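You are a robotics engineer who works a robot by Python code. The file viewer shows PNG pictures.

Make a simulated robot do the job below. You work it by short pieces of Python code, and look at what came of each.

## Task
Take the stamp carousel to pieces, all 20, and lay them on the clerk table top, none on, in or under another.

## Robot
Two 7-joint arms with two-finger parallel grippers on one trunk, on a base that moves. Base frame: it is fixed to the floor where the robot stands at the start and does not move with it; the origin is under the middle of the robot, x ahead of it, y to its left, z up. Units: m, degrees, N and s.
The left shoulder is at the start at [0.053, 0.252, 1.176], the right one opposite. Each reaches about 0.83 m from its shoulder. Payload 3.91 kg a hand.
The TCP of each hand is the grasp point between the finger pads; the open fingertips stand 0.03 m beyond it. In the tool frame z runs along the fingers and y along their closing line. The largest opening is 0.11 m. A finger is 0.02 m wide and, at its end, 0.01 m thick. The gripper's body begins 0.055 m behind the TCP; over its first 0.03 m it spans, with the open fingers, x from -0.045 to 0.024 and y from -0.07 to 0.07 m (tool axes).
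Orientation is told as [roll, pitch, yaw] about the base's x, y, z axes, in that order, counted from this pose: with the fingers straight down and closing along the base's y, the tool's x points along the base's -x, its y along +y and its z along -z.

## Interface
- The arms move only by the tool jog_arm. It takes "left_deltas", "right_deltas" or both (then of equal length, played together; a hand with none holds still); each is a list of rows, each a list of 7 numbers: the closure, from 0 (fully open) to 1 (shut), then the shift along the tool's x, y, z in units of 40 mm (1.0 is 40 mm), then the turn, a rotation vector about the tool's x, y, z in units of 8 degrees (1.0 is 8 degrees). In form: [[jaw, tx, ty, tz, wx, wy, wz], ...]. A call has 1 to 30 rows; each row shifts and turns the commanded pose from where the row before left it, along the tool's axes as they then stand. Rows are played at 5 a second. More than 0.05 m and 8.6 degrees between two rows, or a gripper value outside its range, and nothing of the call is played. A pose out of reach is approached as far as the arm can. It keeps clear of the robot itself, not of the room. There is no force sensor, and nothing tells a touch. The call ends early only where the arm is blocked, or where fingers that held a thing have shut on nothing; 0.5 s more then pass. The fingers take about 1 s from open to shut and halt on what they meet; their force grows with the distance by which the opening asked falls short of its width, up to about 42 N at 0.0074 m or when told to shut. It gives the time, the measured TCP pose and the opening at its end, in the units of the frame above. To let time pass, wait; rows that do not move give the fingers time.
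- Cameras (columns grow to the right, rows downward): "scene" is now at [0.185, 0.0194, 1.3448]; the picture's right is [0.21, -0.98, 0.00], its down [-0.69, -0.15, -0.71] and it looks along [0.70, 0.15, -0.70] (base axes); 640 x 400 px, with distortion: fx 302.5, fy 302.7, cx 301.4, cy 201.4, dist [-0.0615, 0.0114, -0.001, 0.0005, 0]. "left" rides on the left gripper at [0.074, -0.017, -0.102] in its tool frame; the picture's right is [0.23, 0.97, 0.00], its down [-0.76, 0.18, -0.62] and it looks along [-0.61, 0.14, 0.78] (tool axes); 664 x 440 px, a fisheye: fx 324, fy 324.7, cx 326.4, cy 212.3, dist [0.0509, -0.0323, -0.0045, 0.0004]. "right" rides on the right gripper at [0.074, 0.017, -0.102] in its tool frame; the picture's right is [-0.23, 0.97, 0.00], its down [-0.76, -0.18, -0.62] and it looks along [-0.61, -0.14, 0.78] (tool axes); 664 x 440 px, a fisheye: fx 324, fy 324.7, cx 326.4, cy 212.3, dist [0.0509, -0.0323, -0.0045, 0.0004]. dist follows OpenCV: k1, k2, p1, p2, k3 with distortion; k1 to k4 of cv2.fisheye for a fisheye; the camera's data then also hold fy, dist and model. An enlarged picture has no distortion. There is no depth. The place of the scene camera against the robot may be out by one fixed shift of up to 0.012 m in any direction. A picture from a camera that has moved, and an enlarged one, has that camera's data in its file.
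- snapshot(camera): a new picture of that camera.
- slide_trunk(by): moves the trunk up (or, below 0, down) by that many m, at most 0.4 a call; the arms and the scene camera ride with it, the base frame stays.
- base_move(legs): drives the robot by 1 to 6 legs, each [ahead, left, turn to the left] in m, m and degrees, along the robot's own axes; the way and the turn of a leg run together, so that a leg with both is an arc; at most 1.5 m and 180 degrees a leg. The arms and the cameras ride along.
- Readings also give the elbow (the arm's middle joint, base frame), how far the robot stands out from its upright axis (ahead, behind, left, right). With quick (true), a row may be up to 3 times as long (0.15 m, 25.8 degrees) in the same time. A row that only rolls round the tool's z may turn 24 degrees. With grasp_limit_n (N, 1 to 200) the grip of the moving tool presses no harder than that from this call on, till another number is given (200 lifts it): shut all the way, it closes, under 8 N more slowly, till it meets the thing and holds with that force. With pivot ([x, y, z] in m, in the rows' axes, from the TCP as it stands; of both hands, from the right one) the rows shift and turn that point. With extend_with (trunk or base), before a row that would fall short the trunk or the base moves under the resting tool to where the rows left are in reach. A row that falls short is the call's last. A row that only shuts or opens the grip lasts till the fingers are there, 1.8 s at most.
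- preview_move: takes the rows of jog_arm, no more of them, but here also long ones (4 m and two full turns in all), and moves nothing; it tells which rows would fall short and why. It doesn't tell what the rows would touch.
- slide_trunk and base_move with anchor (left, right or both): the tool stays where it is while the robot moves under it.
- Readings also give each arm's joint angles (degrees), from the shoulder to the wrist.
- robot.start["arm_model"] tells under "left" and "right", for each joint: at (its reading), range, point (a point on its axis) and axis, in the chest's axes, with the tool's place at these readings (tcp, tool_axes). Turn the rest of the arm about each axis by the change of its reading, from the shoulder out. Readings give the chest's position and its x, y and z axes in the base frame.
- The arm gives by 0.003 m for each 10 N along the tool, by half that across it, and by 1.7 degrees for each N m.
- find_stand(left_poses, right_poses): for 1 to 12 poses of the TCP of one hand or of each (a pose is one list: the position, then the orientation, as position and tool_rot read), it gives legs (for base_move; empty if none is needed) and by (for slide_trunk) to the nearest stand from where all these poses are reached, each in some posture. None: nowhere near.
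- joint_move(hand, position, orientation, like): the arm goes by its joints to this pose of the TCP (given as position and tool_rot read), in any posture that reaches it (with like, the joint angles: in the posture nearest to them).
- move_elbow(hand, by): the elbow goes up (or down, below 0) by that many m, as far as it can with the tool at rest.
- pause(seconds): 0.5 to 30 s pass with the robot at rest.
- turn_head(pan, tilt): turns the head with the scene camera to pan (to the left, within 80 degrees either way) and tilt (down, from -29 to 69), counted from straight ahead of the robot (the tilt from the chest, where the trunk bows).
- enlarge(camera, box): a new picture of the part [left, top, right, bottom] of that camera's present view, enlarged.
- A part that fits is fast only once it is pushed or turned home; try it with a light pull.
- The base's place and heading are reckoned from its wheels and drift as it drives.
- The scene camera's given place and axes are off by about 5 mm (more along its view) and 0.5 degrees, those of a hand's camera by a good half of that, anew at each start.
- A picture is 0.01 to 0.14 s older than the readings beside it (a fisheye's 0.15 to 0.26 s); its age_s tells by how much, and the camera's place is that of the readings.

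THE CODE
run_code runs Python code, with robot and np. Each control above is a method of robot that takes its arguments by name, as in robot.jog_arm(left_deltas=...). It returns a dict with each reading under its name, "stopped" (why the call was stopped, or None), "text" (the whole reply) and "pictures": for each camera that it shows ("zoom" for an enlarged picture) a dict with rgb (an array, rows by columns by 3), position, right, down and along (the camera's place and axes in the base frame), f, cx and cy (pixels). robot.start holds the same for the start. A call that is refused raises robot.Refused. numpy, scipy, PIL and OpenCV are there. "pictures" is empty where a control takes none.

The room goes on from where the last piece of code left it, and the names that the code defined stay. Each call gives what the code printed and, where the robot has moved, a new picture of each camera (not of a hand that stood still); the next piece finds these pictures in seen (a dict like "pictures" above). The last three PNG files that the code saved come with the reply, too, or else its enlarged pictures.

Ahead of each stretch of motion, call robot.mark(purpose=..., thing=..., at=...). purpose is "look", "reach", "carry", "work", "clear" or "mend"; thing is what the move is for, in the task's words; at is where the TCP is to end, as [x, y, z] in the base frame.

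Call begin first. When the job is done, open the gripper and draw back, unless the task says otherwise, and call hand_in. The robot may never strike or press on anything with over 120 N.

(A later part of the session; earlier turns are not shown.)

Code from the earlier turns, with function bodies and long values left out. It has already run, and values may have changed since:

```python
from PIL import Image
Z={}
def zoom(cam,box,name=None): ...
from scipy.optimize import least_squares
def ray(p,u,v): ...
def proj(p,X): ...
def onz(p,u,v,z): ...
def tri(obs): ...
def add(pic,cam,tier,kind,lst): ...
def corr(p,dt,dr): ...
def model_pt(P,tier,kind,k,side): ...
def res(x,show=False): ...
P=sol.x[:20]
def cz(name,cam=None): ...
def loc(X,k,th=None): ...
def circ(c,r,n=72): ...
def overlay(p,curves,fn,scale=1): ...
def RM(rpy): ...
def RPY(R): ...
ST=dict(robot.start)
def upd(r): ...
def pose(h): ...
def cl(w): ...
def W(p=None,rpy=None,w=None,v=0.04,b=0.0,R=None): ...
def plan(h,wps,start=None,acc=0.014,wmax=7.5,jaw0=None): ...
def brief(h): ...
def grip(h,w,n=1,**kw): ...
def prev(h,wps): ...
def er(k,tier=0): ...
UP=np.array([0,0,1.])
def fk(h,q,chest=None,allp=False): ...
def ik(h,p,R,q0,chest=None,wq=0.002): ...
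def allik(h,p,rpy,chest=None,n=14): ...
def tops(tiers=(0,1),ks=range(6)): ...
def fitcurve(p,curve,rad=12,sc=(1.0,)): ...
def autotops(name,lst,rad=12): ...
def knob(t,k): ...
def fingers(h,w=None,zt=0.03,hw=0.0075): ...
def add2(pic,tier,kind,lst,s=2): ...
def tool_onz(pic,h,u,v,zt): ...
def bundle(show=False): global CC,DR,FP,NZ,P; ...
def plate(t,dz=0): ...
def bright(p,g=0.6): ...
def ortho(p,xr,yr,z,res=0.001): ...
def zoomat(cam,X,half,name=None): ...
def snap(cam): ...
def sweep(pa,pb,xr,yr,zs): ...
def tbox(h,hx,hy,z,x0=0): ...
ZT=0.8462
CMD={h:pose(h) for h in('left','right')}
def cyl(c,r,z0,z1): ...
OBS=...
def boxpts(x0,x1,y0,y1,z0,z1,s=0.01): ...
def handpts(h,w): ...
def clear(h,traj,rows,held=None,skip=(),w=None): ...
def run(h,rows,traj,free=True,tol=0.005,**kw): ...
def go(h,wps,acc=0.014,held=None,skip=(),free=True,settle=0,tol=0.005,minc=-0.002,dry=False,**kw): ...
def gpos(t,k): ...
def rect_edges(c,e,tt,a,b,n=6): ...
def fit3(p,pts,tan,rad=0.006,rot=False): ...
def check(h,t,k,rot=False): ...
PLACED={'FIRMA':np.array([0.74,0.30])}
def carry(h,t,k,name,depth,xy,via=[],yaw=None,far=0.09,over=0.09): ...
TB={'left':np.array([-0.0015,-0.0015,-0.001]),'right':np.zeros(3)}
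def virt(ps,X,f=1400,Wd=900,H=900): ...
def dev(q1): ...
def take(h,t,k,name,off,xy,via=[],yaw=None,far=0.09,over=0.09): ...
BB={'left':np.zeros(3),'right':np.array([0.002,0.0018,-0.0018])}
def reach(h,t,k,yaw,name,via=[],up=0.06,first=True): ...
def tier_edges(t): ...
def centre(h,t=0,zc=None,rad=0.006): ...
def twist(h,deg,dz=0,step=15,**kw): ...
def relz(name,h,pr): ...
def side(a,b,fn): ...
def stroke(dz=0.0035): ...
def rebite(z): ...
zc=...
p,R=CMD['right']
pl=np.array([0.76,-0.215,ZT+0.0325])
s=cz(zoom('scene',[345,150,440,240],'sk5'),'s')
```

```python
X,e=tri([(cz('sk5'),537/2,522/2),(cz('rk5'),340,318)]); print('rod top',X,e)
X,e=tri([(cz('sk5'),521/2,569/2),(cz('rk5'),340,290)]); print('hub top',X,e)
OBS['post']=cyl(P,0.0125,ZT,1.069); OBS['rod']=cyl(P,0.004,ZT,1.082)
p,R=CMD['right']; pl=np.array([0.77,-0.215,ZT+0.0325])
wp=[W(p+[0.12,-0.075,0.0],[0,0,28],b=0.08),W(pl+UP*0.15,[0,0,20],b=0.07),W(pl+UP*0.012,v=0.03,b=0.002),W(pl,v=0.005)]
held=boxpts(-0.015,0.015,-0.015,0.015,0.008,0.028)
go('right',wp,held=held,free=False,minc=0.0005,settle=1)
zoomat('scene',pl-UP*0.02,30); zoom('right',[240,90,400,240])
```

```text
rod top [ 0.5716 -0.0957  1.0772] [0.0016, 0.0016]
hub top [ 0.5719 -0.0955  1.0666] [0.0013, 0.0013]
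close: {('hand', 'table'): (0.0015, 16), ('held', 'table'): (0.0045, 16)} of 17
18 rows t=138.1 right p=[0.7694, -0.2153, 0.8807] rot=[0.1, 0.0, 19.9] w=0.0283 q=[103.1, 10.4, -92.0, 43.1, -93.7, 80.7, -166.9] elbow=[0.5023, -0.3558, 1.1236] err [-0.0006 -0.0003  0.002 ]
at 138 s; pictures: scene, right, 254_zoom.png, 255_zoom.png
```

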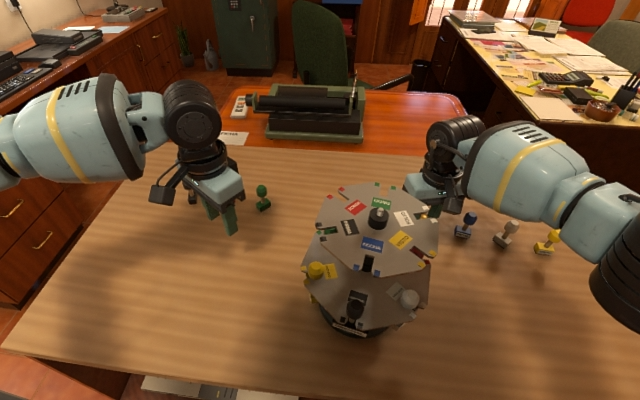

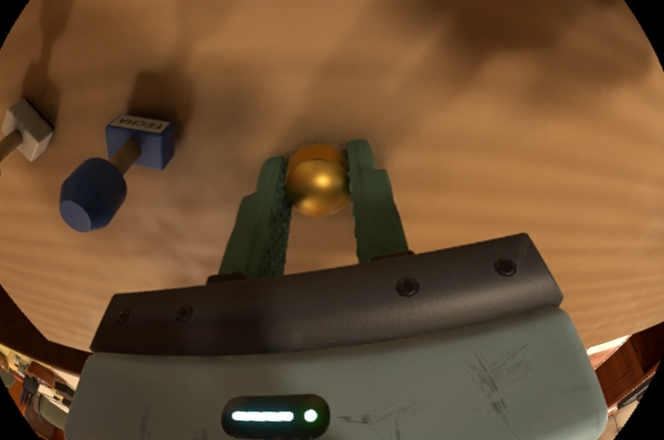

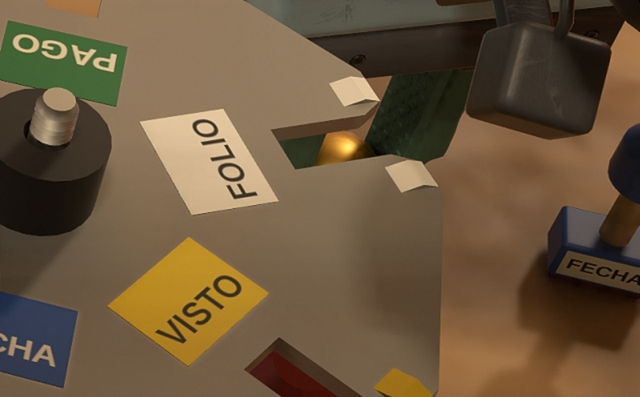

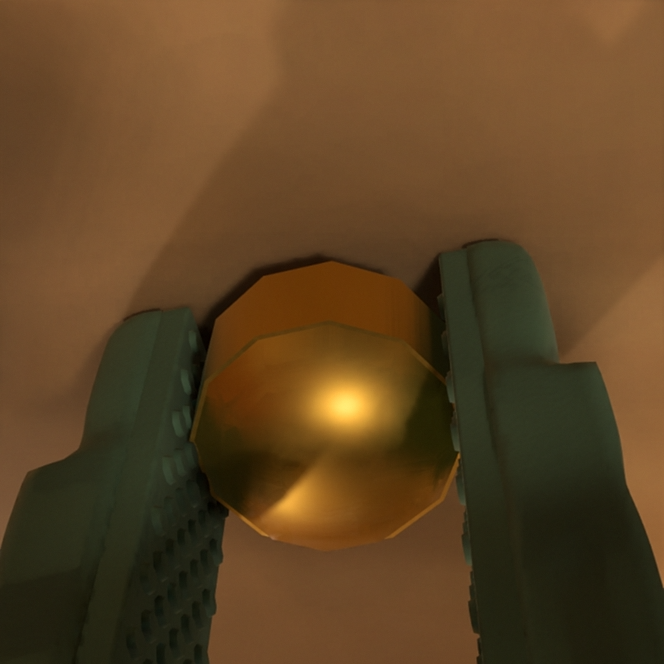

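```python
p,R=CMD['right']
robot.mark(purpose='clear',thing='brass knob of the carousel',at=list(p+UP*0.05))
run('right',[[1,0,0,-0.002/0.04,0,0,0],[cl(0.046),0,0,0,0,0,0]],[(p+UP*0.002,R)],free=False)
zoom('right',[240,90,400,240],'tmp'); Image.fromarray(Z['tmp']['rgb']).save('b.png')
ZT=0.848
OBS['knob']=cyl(pl,0.015,ZT,ZT+0.02); PLACED['knob']=pl[:2]
p,R=CMD['right']; g=np.array([0.5695,-0.0972,1.0850])+RM([0,0,-8])@np.array([-0.0012,0,0])
robot.mark(purpose='reach',thing='upper tier of the carousel',at=list(g))
go('right',[W(p+UP*0.17,b=0.09),W(g+UP*0.07+[0.05,-0.03,0],[0,0,-8],b=0.05),W(g+UP*0.06,b=0.025),W(g+UP*0.02,v=0.025,b=0.002),W(g,v=0.008)],settle=1)
d,o=centre('right',zc=1.068)
```

```text
2 rows t=138.8 right p=[0.7694, -0.2162, 0.8781] rot=[0.1, 0.0, 20.0] w=0.0461 q=[103.2, 10.5, -92.0, 43.5, -93.7, 80.7, -166.6] elbow=[0.5005, -0.356, 1.1207] err [-0.0006 -0.0012 -0.0026]
close: {('hand', 'post'): (0.0098, 16), ('hand', 't0'): (0.002, 16), ('hand', 'knob'): (0.008, 0), ('hand', 'table'): (0.0083, 0)} of 17
18 rows t=142.7 right p=[0.5704, -0.0969, 1.0854] rot=[-0.1, 0.0, -7.8] w=0.0464 q=[123.4, 16.9, -86.3, 97.0, -78.8, 95.5, -91.4] elbow=[0.4938, -0.3939, 1.2368] err [-0.0003  0.0005  0.0004]
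model shift [0.0044 0.0013 0.0008 0.0015] 0.46 -> centre off [0.0035 0.0003]
at 143 s; pictures: scene, right, b.png, a.png
```

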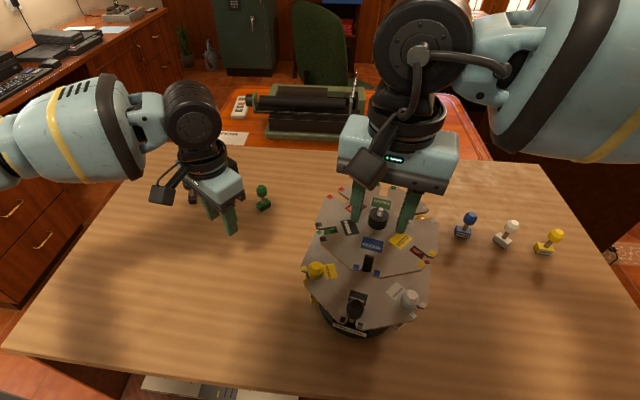

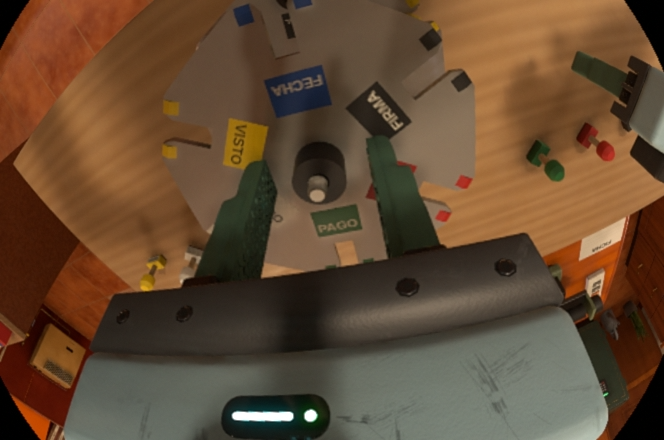

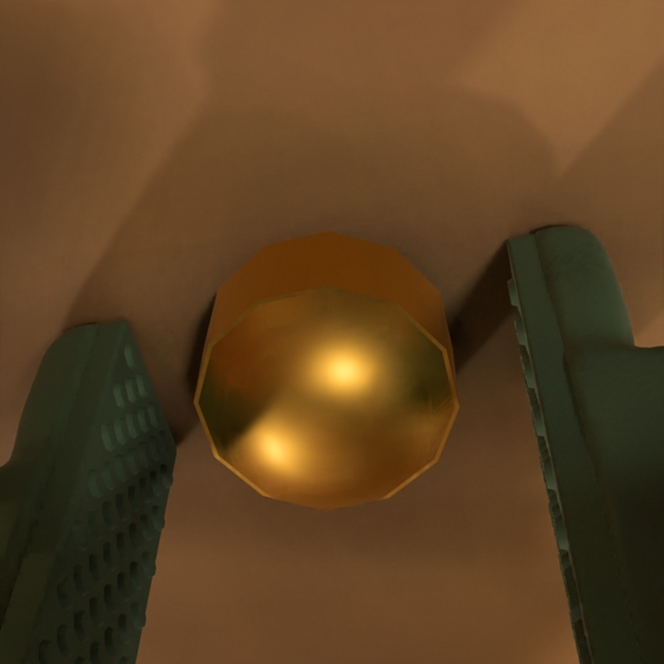

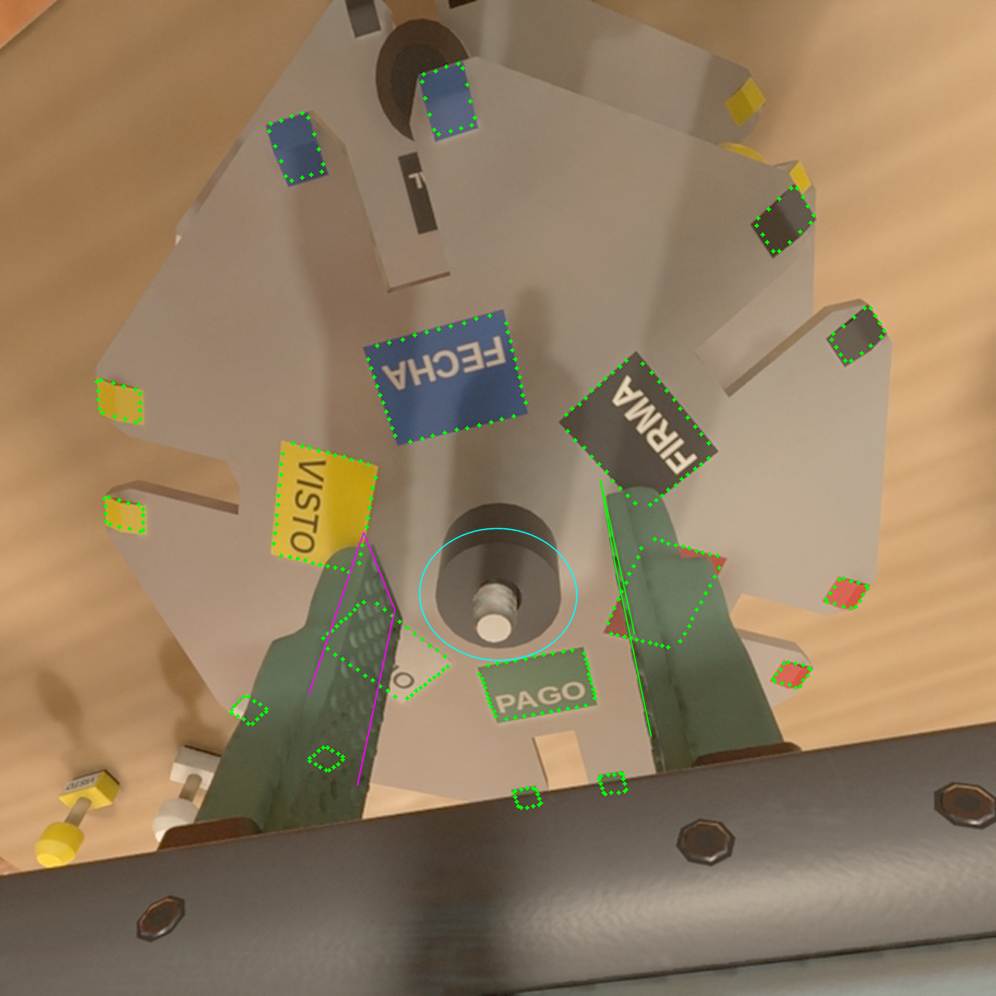

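```python
p,R=CMD['right']; o=np.array([0.002,0,0])
run('right',[[cl(0.038)]+list(map(float,R.T@o/0.04))+[0,0,0],[1,0,0,0,0,0,0]],[(p+o,R)],grasp_limit_n=35)
p,R=CMD['right']; pl=np.array([0.555,-0.43,ZT+0.039])
robot.mark(purpose='carry',thing='upper tier of the carousel',at=list(pl))
go('right',[W(p+UP*0.055,v=0.008)],skip=('post','t0','rod'),settle=1)
s=cz(zoom('scene',[295,130,470,300],'s11'),'s')
Image.fromarray(bright(s)['rgb']).resize((1280,794)).save('a.png')
ps=[cz(zoom('left',box),'l') for box in([0,150,150,400],[0,150,20,300],[0,250,20,420])]
V=virt(ps,[P[0],P[1],1.0],f=900); Image.fromarray(bright(V)['rgb']).save('b.png')
```

```text
2 rows t=144.0 right p=[0.5726, -0.0959, 1.0859] rot=[0.1, -0.1, -8.3] w=0.0228 q=[123.4, 16.9, -86.3, 96.7, -79.0, 95.5, -91.3] elbow=[0.4933, -0.3907, 1.2417] err [-0.      0.0014  0.0008]
close: {} of 8
9 rows t=146.0 right p=[0.5735, -0.0978, 1.1377] rot=[0.1, -0.1, -8.2] w=0.0228 q=[127.6, 15.8, -82.7, 92.9, -74.8, 100.3, -92.6] elbow=[0.4896, -0.3817, 1.2667] err [ 0.0009 -0.0008 -0.0025]
at 146 s; pictures: scene, right, a.png, b.png
```

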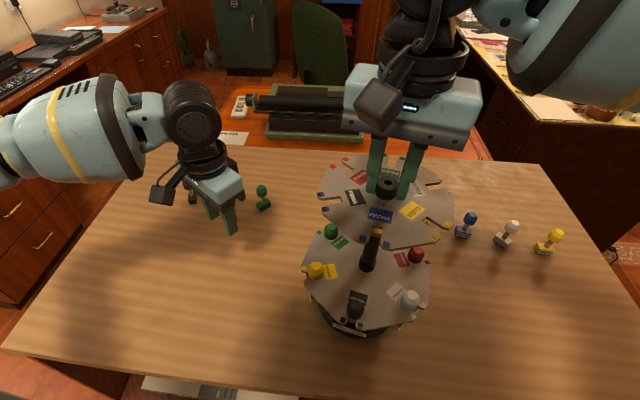

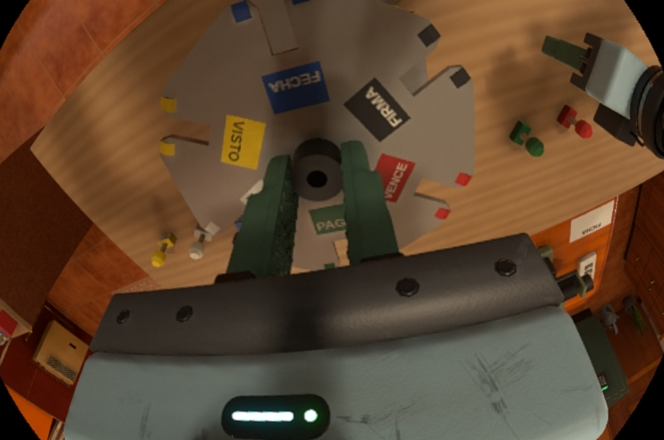

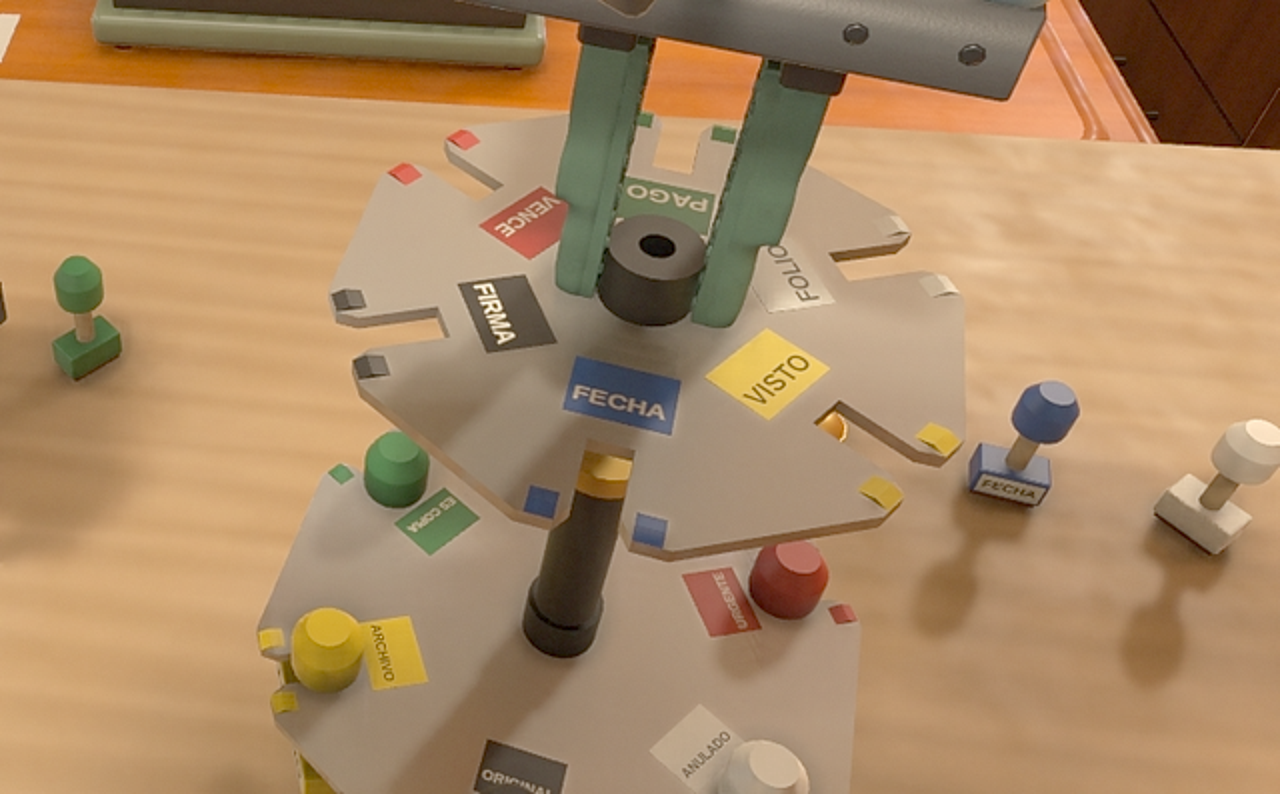

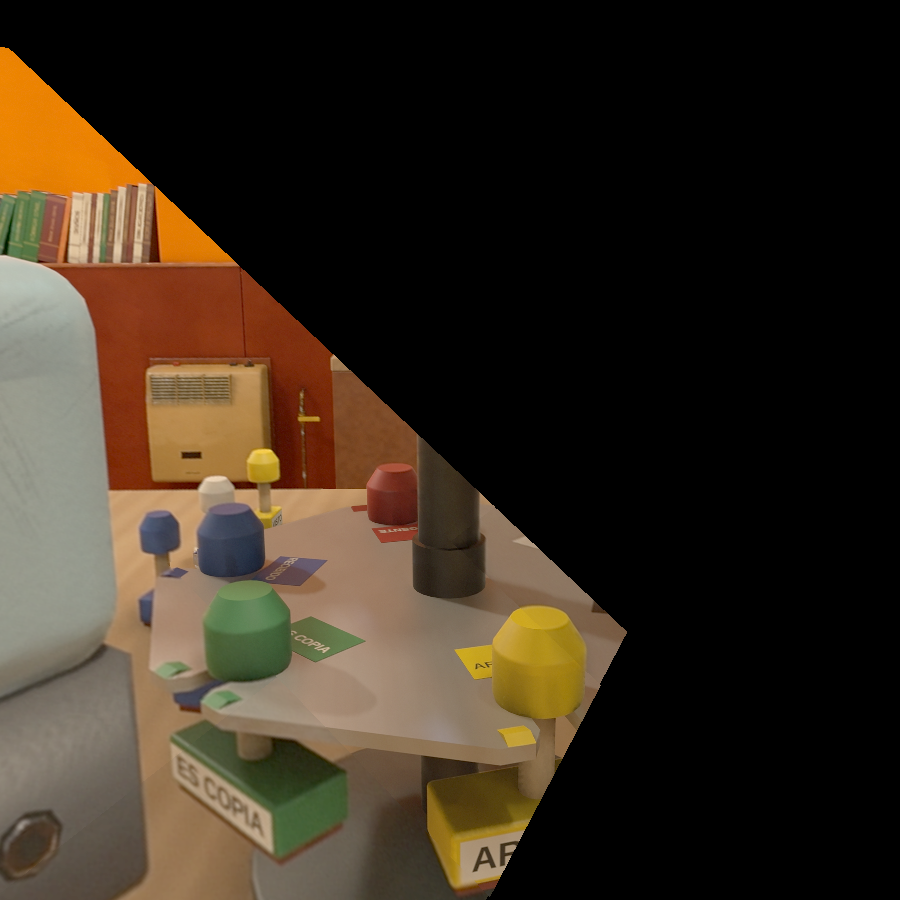

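```python
cs=np.array([0.5712,-0.0960,0])
def zrim(pic,u,v,r,c=cs):
    zs=np.arange(0.84,1.12,0.0002); X=np.array([onz(pic,u,v,z) for z in zs]); d=np.linalg.norm(X[:,:2]-c[:2],axis=1); return zs[np.where(d<r)[0].max()]
print('ring top',zrim(s,603/2,480/2,0.0105),'ring bottom',zrim(s,600/2,498/2,0.0105),'hub top',zrim(s,565/2,630/2,0.0123),'hub bottom',zrim(s,560/2,657/2,0.0123))
p,R=CMD['right']; pl=np.array([0.555,-0.43,ZT+0.0385])
held=np.concatenate([circ([0,0,z],r,24) for z in(0.033,0.039) for r in(0.0,0.02,0.04,0.06,0.083)])
wp=[W(p+[0,-0.15,0.005],b=0.04),W(pl+UP*0.17,b=0.09),W(pl+UP*0.015,v=0.03,b=0.002),W(pl,v=0.005)]
go('right',wp,held=held,free=False,dry=True)
```

```text
ring top 1.0409999999999777 ring bottom 1.0329999999999786 hub top 0.9675999999999859 hub bottom 0.9517999999999877
close: {('hand', 'table'): (0.0075, 18), ('held', 'table'): (-0.0006, 18)} of 19
every row is in reach -0.0006
at 146 s; pictures: scene
```

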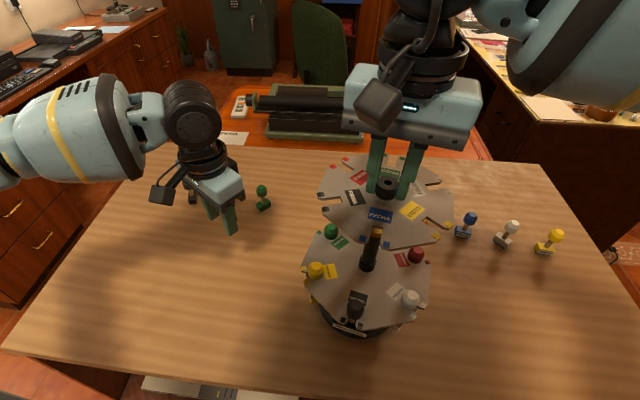

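```python
pl=np.array([0.555,-0.43,ZT+0.039])
wp=[W(p+[0,-0.15,0.005],b=0.04),W(pl+UP*0.17,b=0.09),W(pl+UP*0.015,v=0.03,b=0.002),W(pl,v=0.005)]
go('right',wp,held=held,free=False,settle=1,tol=0.008)
zoomat('scene',pl-UP*0.035,(70,55)); zoom('right',[160,0,480,260])
```

```text
close: {('hand', 'table'): (0.008, 18), ('held', 'table'): (-0.0001, 18)} of 19
20 rows t=150.3 right p=[0.5549, -0.429, 0.885] rot=[0.1, -0.1, -8.2] w=0.0228 q=[103.1, 67.8, -95.8, 111.9, -99.1, 77.6, -126.7] elbow=[0.3213, -0.6201, 1.1445] err [-0.0001  0.001  -0.002 ]
at 150 s; pictures: scene, right, 277_zoom.png, 278_zoom.png
```

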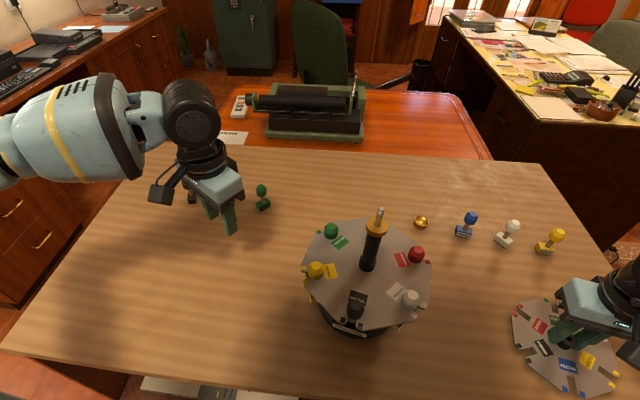

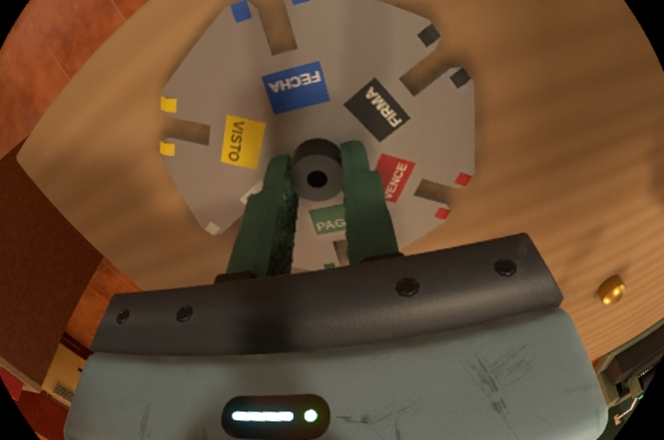

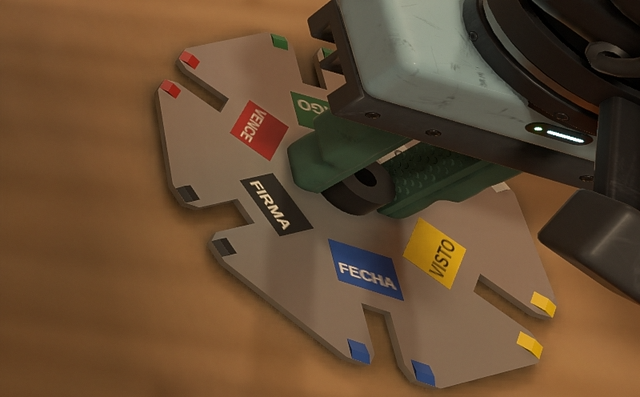

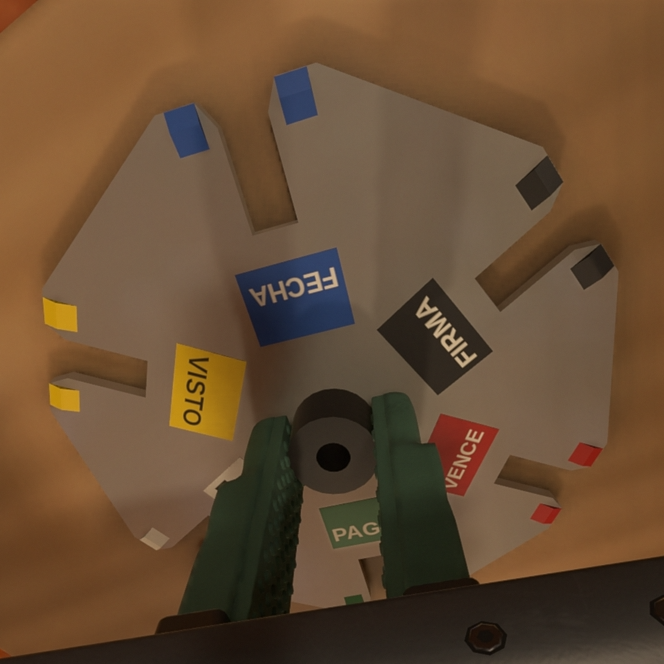

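```python
p,R=CMD['right']
run('right',[[1,0,0,0.0015/0.04,0,0,0]],[(p-UP*0.0015,R)],free=False)
robot.mark(purpose='clear',thing='upper tier of the carousel',at=list(p+UP*0.05))
grip('right',0.048)
OBS.pop('t0'); OBS['upper']=cyl(pl,0.083,ZT,ZT+0.007); OBS['upperhub']=cyl(pl,0.0125,ZT,ZT+0.023); PLACED['upper']=pl[:2]
zoom('right',[160,0,480,260])
s=cz(zoom('scene',[345,200,405,280],'s12'),'s'); Image.fromarray(bright(s)['rgb']).resize((1280,794),Image.BICUBIC).save('a.png')
s=cz(zoom('scene',[355,203,400,245],'s13'),'s'); Image.fromarray(bright(s)['rgb']).resize((1280,794),Image.BICUBIC).save('b.png')
sw=cz(zoom('scene',[295,200,440,340],'s12w'),'s'); print(fit3(sw,*tier_edges(1),rot=True)); Image.fromarray(bright(sw)['rgb']).resize((1280,794),Image.BICUBIC).save('c.png')
```

```text
1 rows t=150.8 right p=[0.5531, -0.4305, 0.8851] rot=[0.0, -0.1, -8.4] w=0.0228 q=[103.0, 67.8, -95.8, 111.8, -99.2, 77.5, -126.7] elbow=[0.3213, -0.6201, 1.1445] err [-0.0019 -0.0005 -0.0004]
grip right 0.0478 [0.5533, -0.4304, 0.8851] None
(array([ 0.0015,  0.0011, -0.0012,  0.    ]), np.float64(0.5162233832001502))
at 151 s; pictures: scene, right, a.png, b.png, c.png
```

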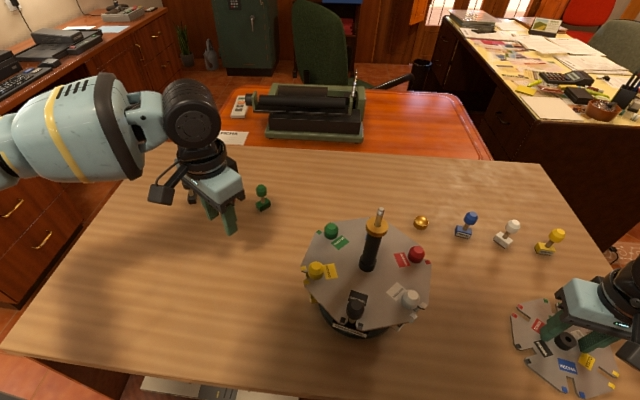

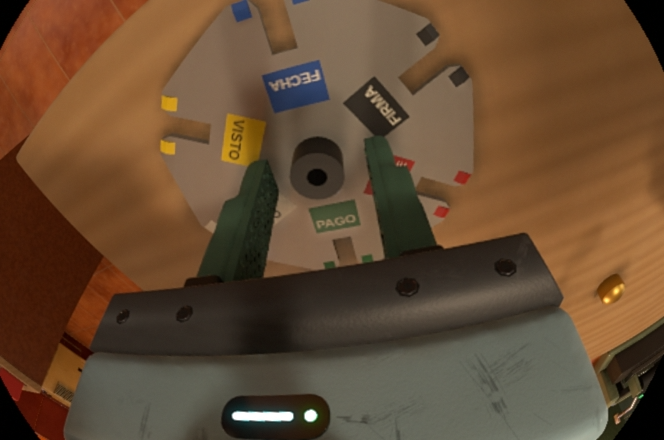

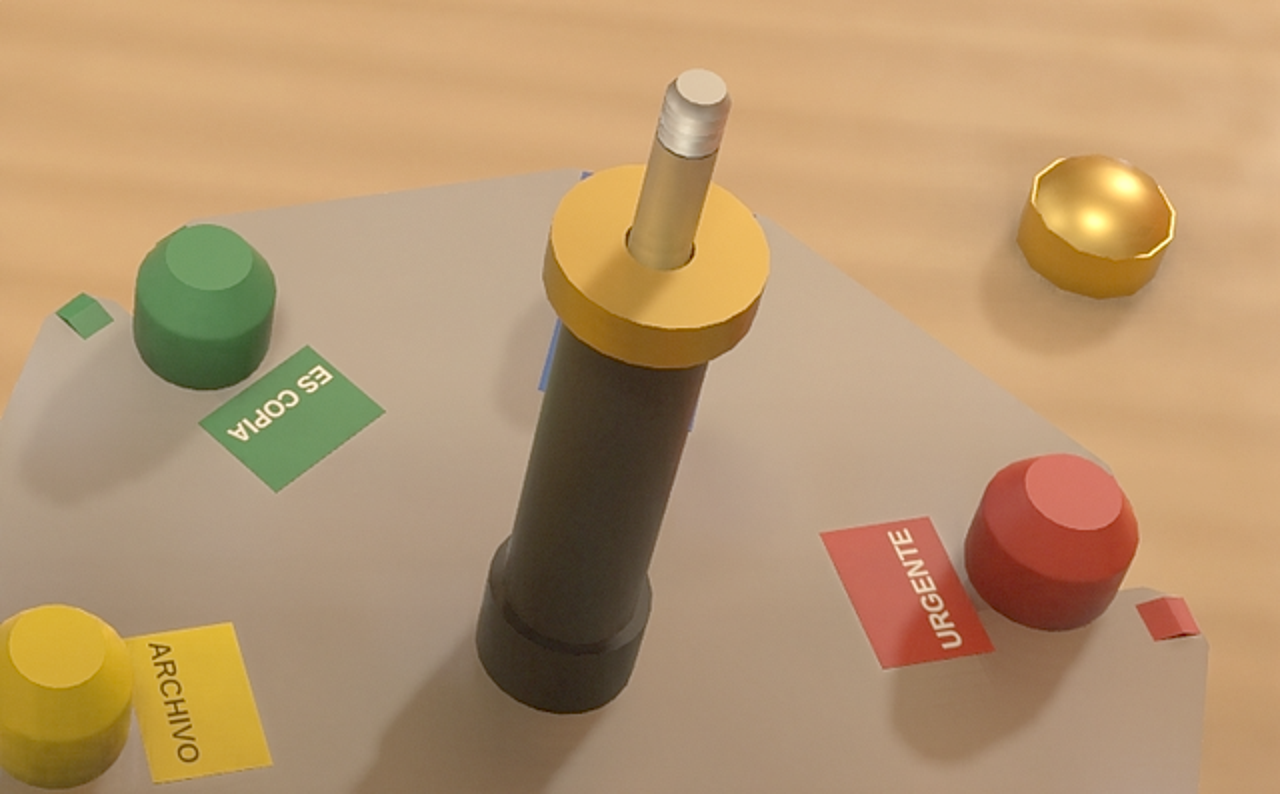

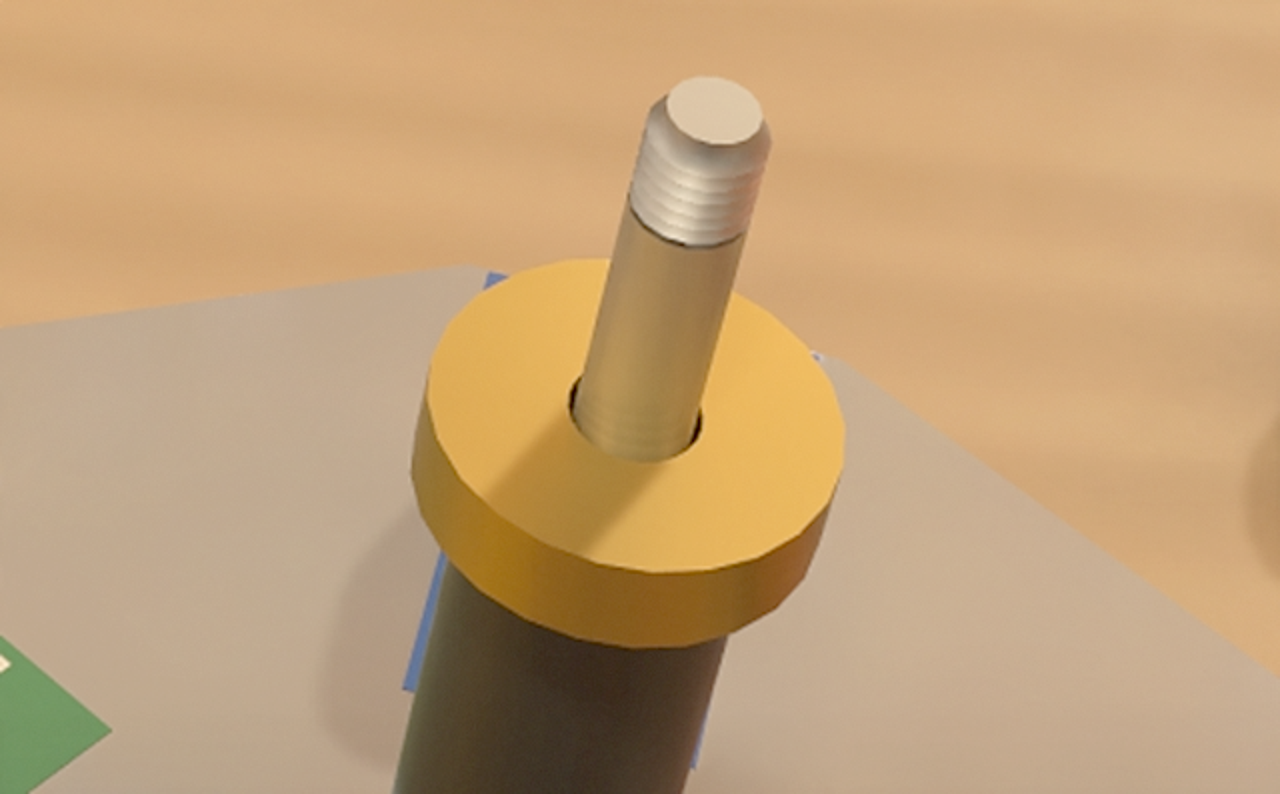

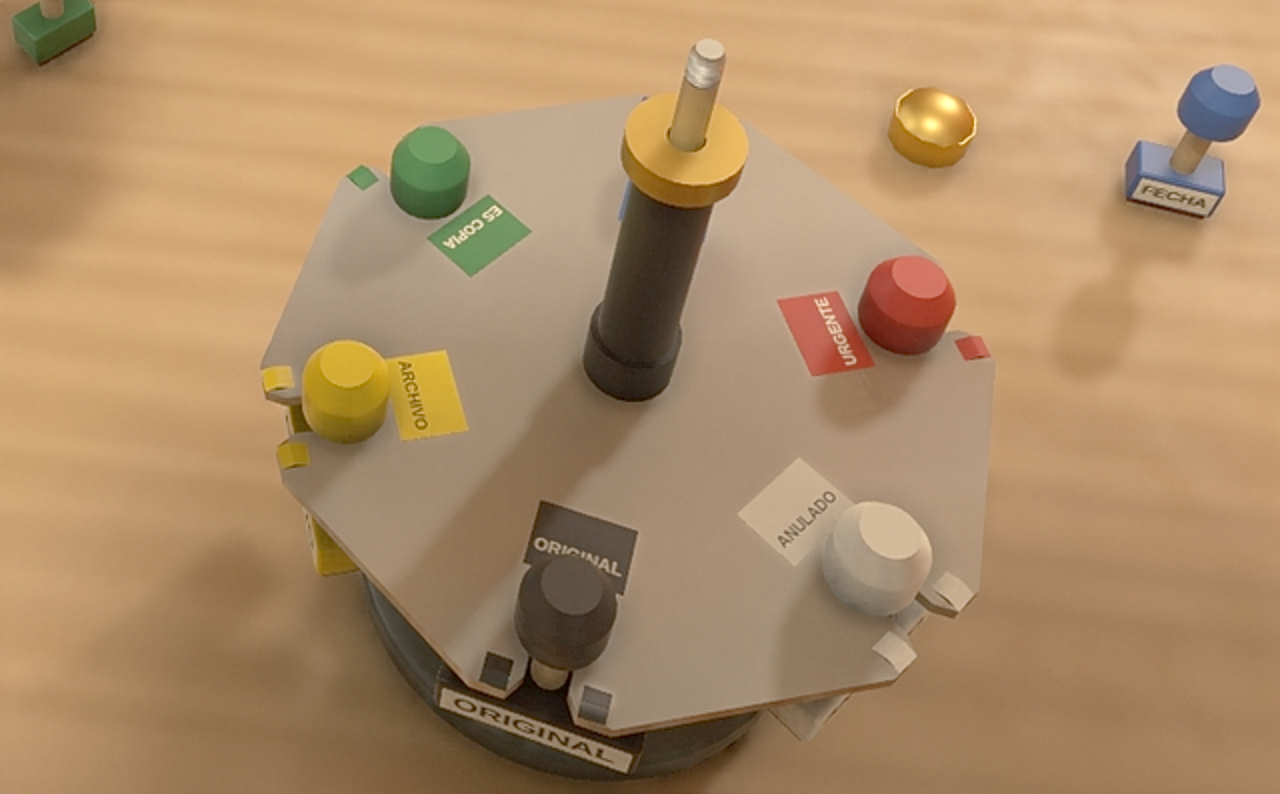

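```python
s=cz('s13'); cs=np.array([0.571,-0.0969,0])
def fitcirc(pic,pts,c=cs,z0=1.0):
    f=lambda x:[np.linalg.norm(onz(pic,u,v,x[0])[:2]-c[:2]-[0,x[2]])-x[1] for u,v in pts]
    r=least_squares(f,[z0,0.015,0],x_scale=0.001); return r.x,np.abs(r.fun).max()
top,e=fitcirc(s,np.array([(427,393),(470,483),(560,549),(660,573),(790,543),(844,430),(790,330),(580,260),(470,300)])/2,z0=1.04); print(top,e)
print('bottom',zrim(s,650/2,647/2,top[1]),'top',zrim(s,660/2,573/2,top[1]))
OBS['post']=cyl(P,0.0125,ZT,1.038); OBS['ring']=cyl(P,0.015,1.038,1.045)
p,R=CMD['right']; g=np.array([0.5725,-0.0968,1.0690])
robot.mark(purpose='reach',thing='upper brass washer of the carousel',at=list(g))
go('right',[W(p+UP*0.13,b=0.09),W(g+UP*0.07+[0,-0.11,0],b=0.07),W(g+UP*0.07,b=0.025),W(g+UP*0.02,v=0.025,b=0.002),W(g,v=0.008)],settle=1)
b=cz(zoom('right',[240,90,400,240],'rw'),'r'); p,R=pose('right')
overlay(bright(b),fingers('right',w=ST['right_grip_width']+0.0014,hw=0.0095)+[circ(p+R@[0,0,0.024],top[1]),circ(p+R@[0,0,0.0305],top[1])],'a.png',1.5)
s=cz(zoom('scene',[340,190,420,250],'s14'),'s'); Image.fromarray(bright(s)['rgb']).resize((1280,794),Image.BICUBIC).save('b.png')
```

```text
[ 1.0463  0.0141 -0.0001] 0.00021161806250334474
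bottom 1.037599999999978 top 1.0455999999999772
close: {('hand', 'post'): (0.01, 18), ('hand', 'upper'): (0.0061, 0), ('hand', 'upperhub'): (0.0115, 1), ('hand', 'ring'): (0.0075, 17), ('hand', 'table'): (0.0131, 0)} of 19
20 rows t=155.7 right p=[0.5725, -0.0967, 1.0661] rot=[0.0, -0.1, -8.4] w=0.0478 q=[121.5, 17.1, -86.7, 97.6, -80.9, 94.6, -90.9] elbow=[0.4966, -0.3935, 1.2312] err [ 0.      0.0001 -0.0029]
at 156 s; pictures: scene, right, a.png, b.png
```

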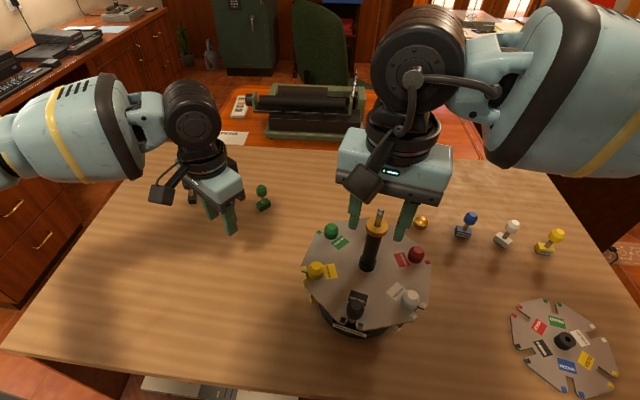

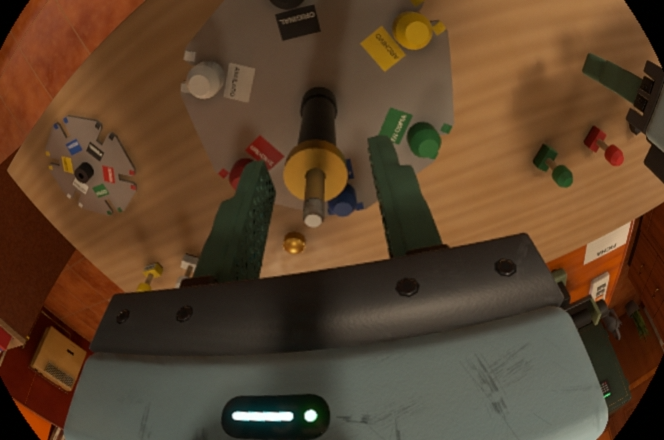

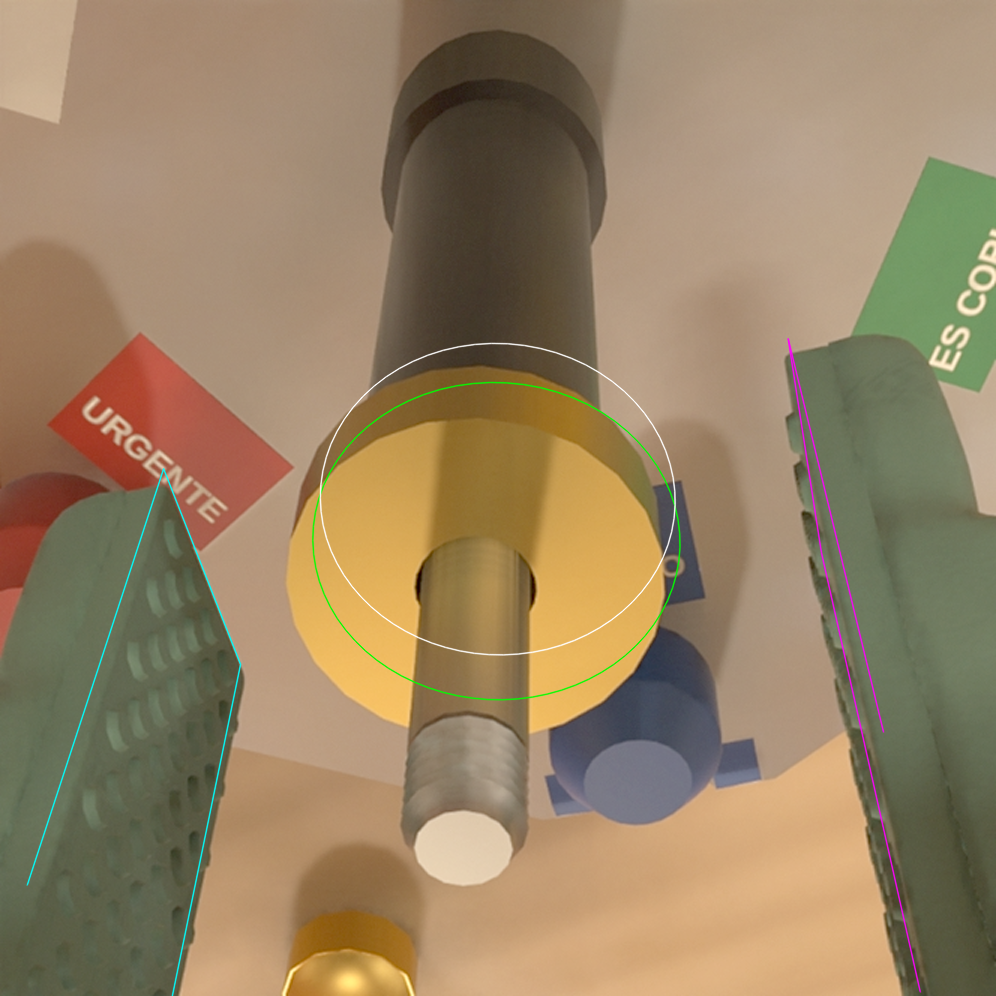

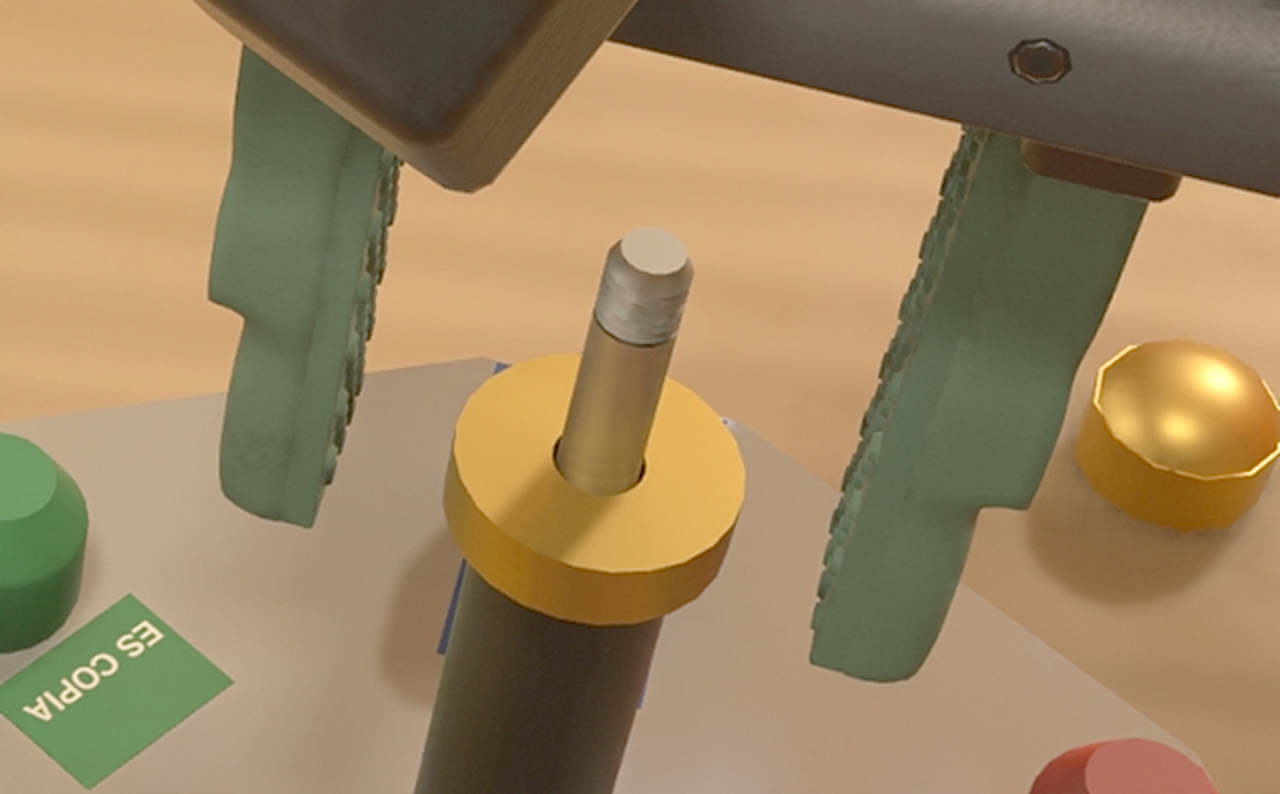

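```python
p,R=CMD['right']; o=R@np.array([0,-0.0012,-0.0005])
run('right',[[cl(0.040)]+list(map(float,R.T@o/0.04))+[0,0,0],[1,0,0,0,0,0,0]],[(p+o,R)],grasp_limit_n=20)
p,R=CMD['right']; pl=np.array([0.52,-0.285,ZT+0.031])
robot.mark(purpose='carry',thing='upper brass washer of the carousel',at=list(pl))
OBS.pop('ring')
go('right',[W(p+UP*0.058,v=0.01)],skip=('post','rod'))
s=cz(zoom('scene',[330,160,440,275],'s15'),'s'); Image.fromarray(bright(s)['rgb']).resize((1280,794),Image.BICUBIC).save('b.png')
```

```text
2 rows t=157.5 right p=[0.5724, -0.0976, 1.0676] rot=[0.1, -0.1, -8.4] w=0.026 q=[121.5, 17.3, -86.7, 97.6, -80.9, 94.7, -91.0] elbow=[0.4945, -0.3945, 1.2286] err [ 0.0001  0.0004 -0.0013]
close: {} of 7
7 rows t=159.3 right p=[0.5726, -0.0974, 1.1264] rot=[0.1, -0.1, -8.4] w=0.026 q=[126.8, 16.4, -83.6, 94.1, -75.6, 99.1, -92.3] elbow=[0.4884, -0.3917, 1.263] err [ 0.0003  0.0005 -0.0003]
at 159 s; pictures: scene, right, b.png
```

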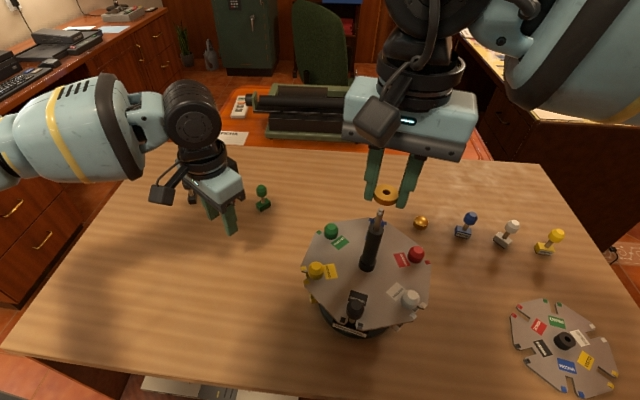

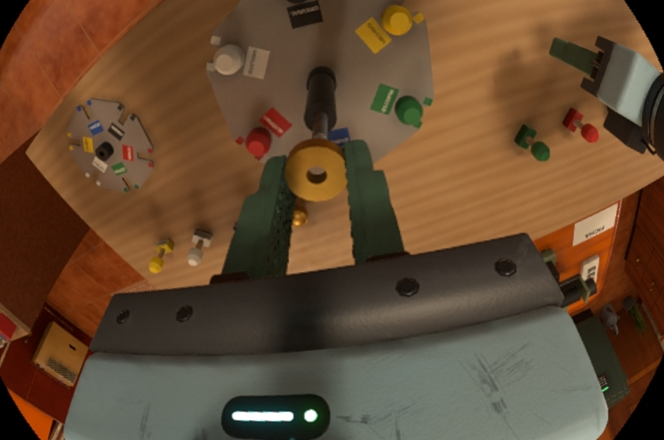

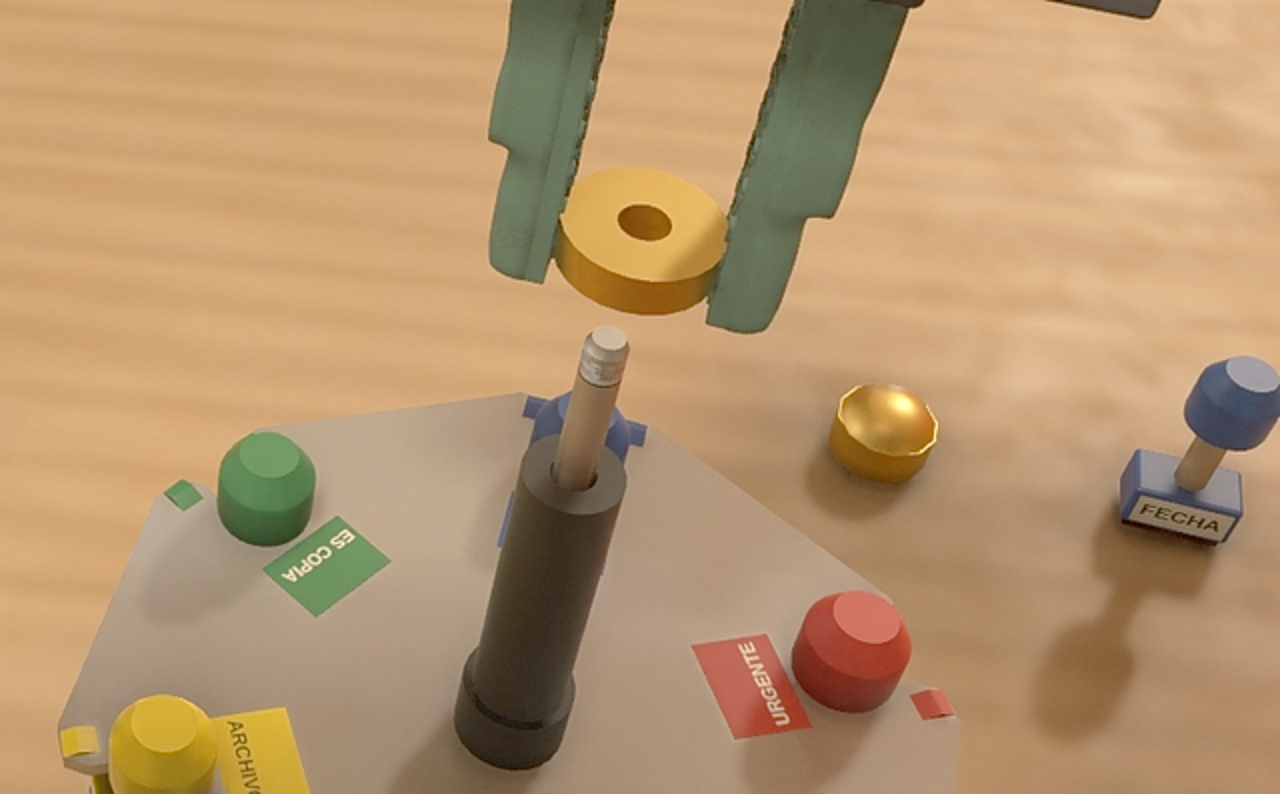

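```python
ZT=0.847
p,R=CMD['right']; pl=np.array([0.515,-0.285,ZT+0.0315])
go('right',[W(np.r_[pl[:2],p[2]+0.005],b=0.1),W(pl+UP*0.012,v=0.03,b=0.002),W(pl,v=0.005)],held=circ([0,0,0.029],0.014,12),free=False)
robot.mark(purpose='clear',thing='upper brass washer of the carousel',at=list(pl+UP*0.05))
grip('right',0.044); OBS['washer1']=cyl(pl,0.014,ZT,ZT+0.008); PLACED['washer1']=pl[:2]
Image.fromarray(zoom('right',[240,90,400,240])['rgb']).save('b.png')
BB['right']=np.array([0.0015,0.001,-0.0003]); TB['right']=np.array([-0.002,0,0])
off=reach('right',1,4,52,'ANULADO')
```

```text
close: {('hand', 'rod'): (0.014, 1), ('hand', 'table'): (0.0005, 16), ('held', 'table'): (0.0025, 16)} of 17
17 rows t=163.0 right p=[0.5154, -0.2842, 0.88] rot=[0.1, -0.1, -8.4] w=0.026 q=[100.6, 51.2, -96.4, 122.4, -104.9, 80.9, -99.1] elbow=[0.3947, -0.5663, 1.1267] err [0.0004 0.0008 0.0015]
grip right 0.0437 [0.5156, -0.2843, 0.88] None
close: {('hand', 't1'): (0.0023, 15), ('hand', (1, 4)): (0.0083, 15), ('hand', 'washer1'): (0.008, 0), ('hand', 'table'): (0.0074, 0)} of 16
17 rows t=167.2 right p=[0.5232, -0.1582, 0.9874] rot=[-0.1, 0.2, 52.2] w=0.0441 q=[112.3, 29.4, -89.5, 116.3, -90.0, 90.7, -145.5] elbow=[0.4778, -0.4612, 1.1742] err [ 0.0004 -0.0009  0.0001]
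model shift [0.0041 0.0036 0.0012 0.    ] 0.3 -> move [0.0015 0.0019 0.0014] tool [-0.0024 -0.     -0.0014]
at 167 s; pictures: scene, right, b.png, a.png
```

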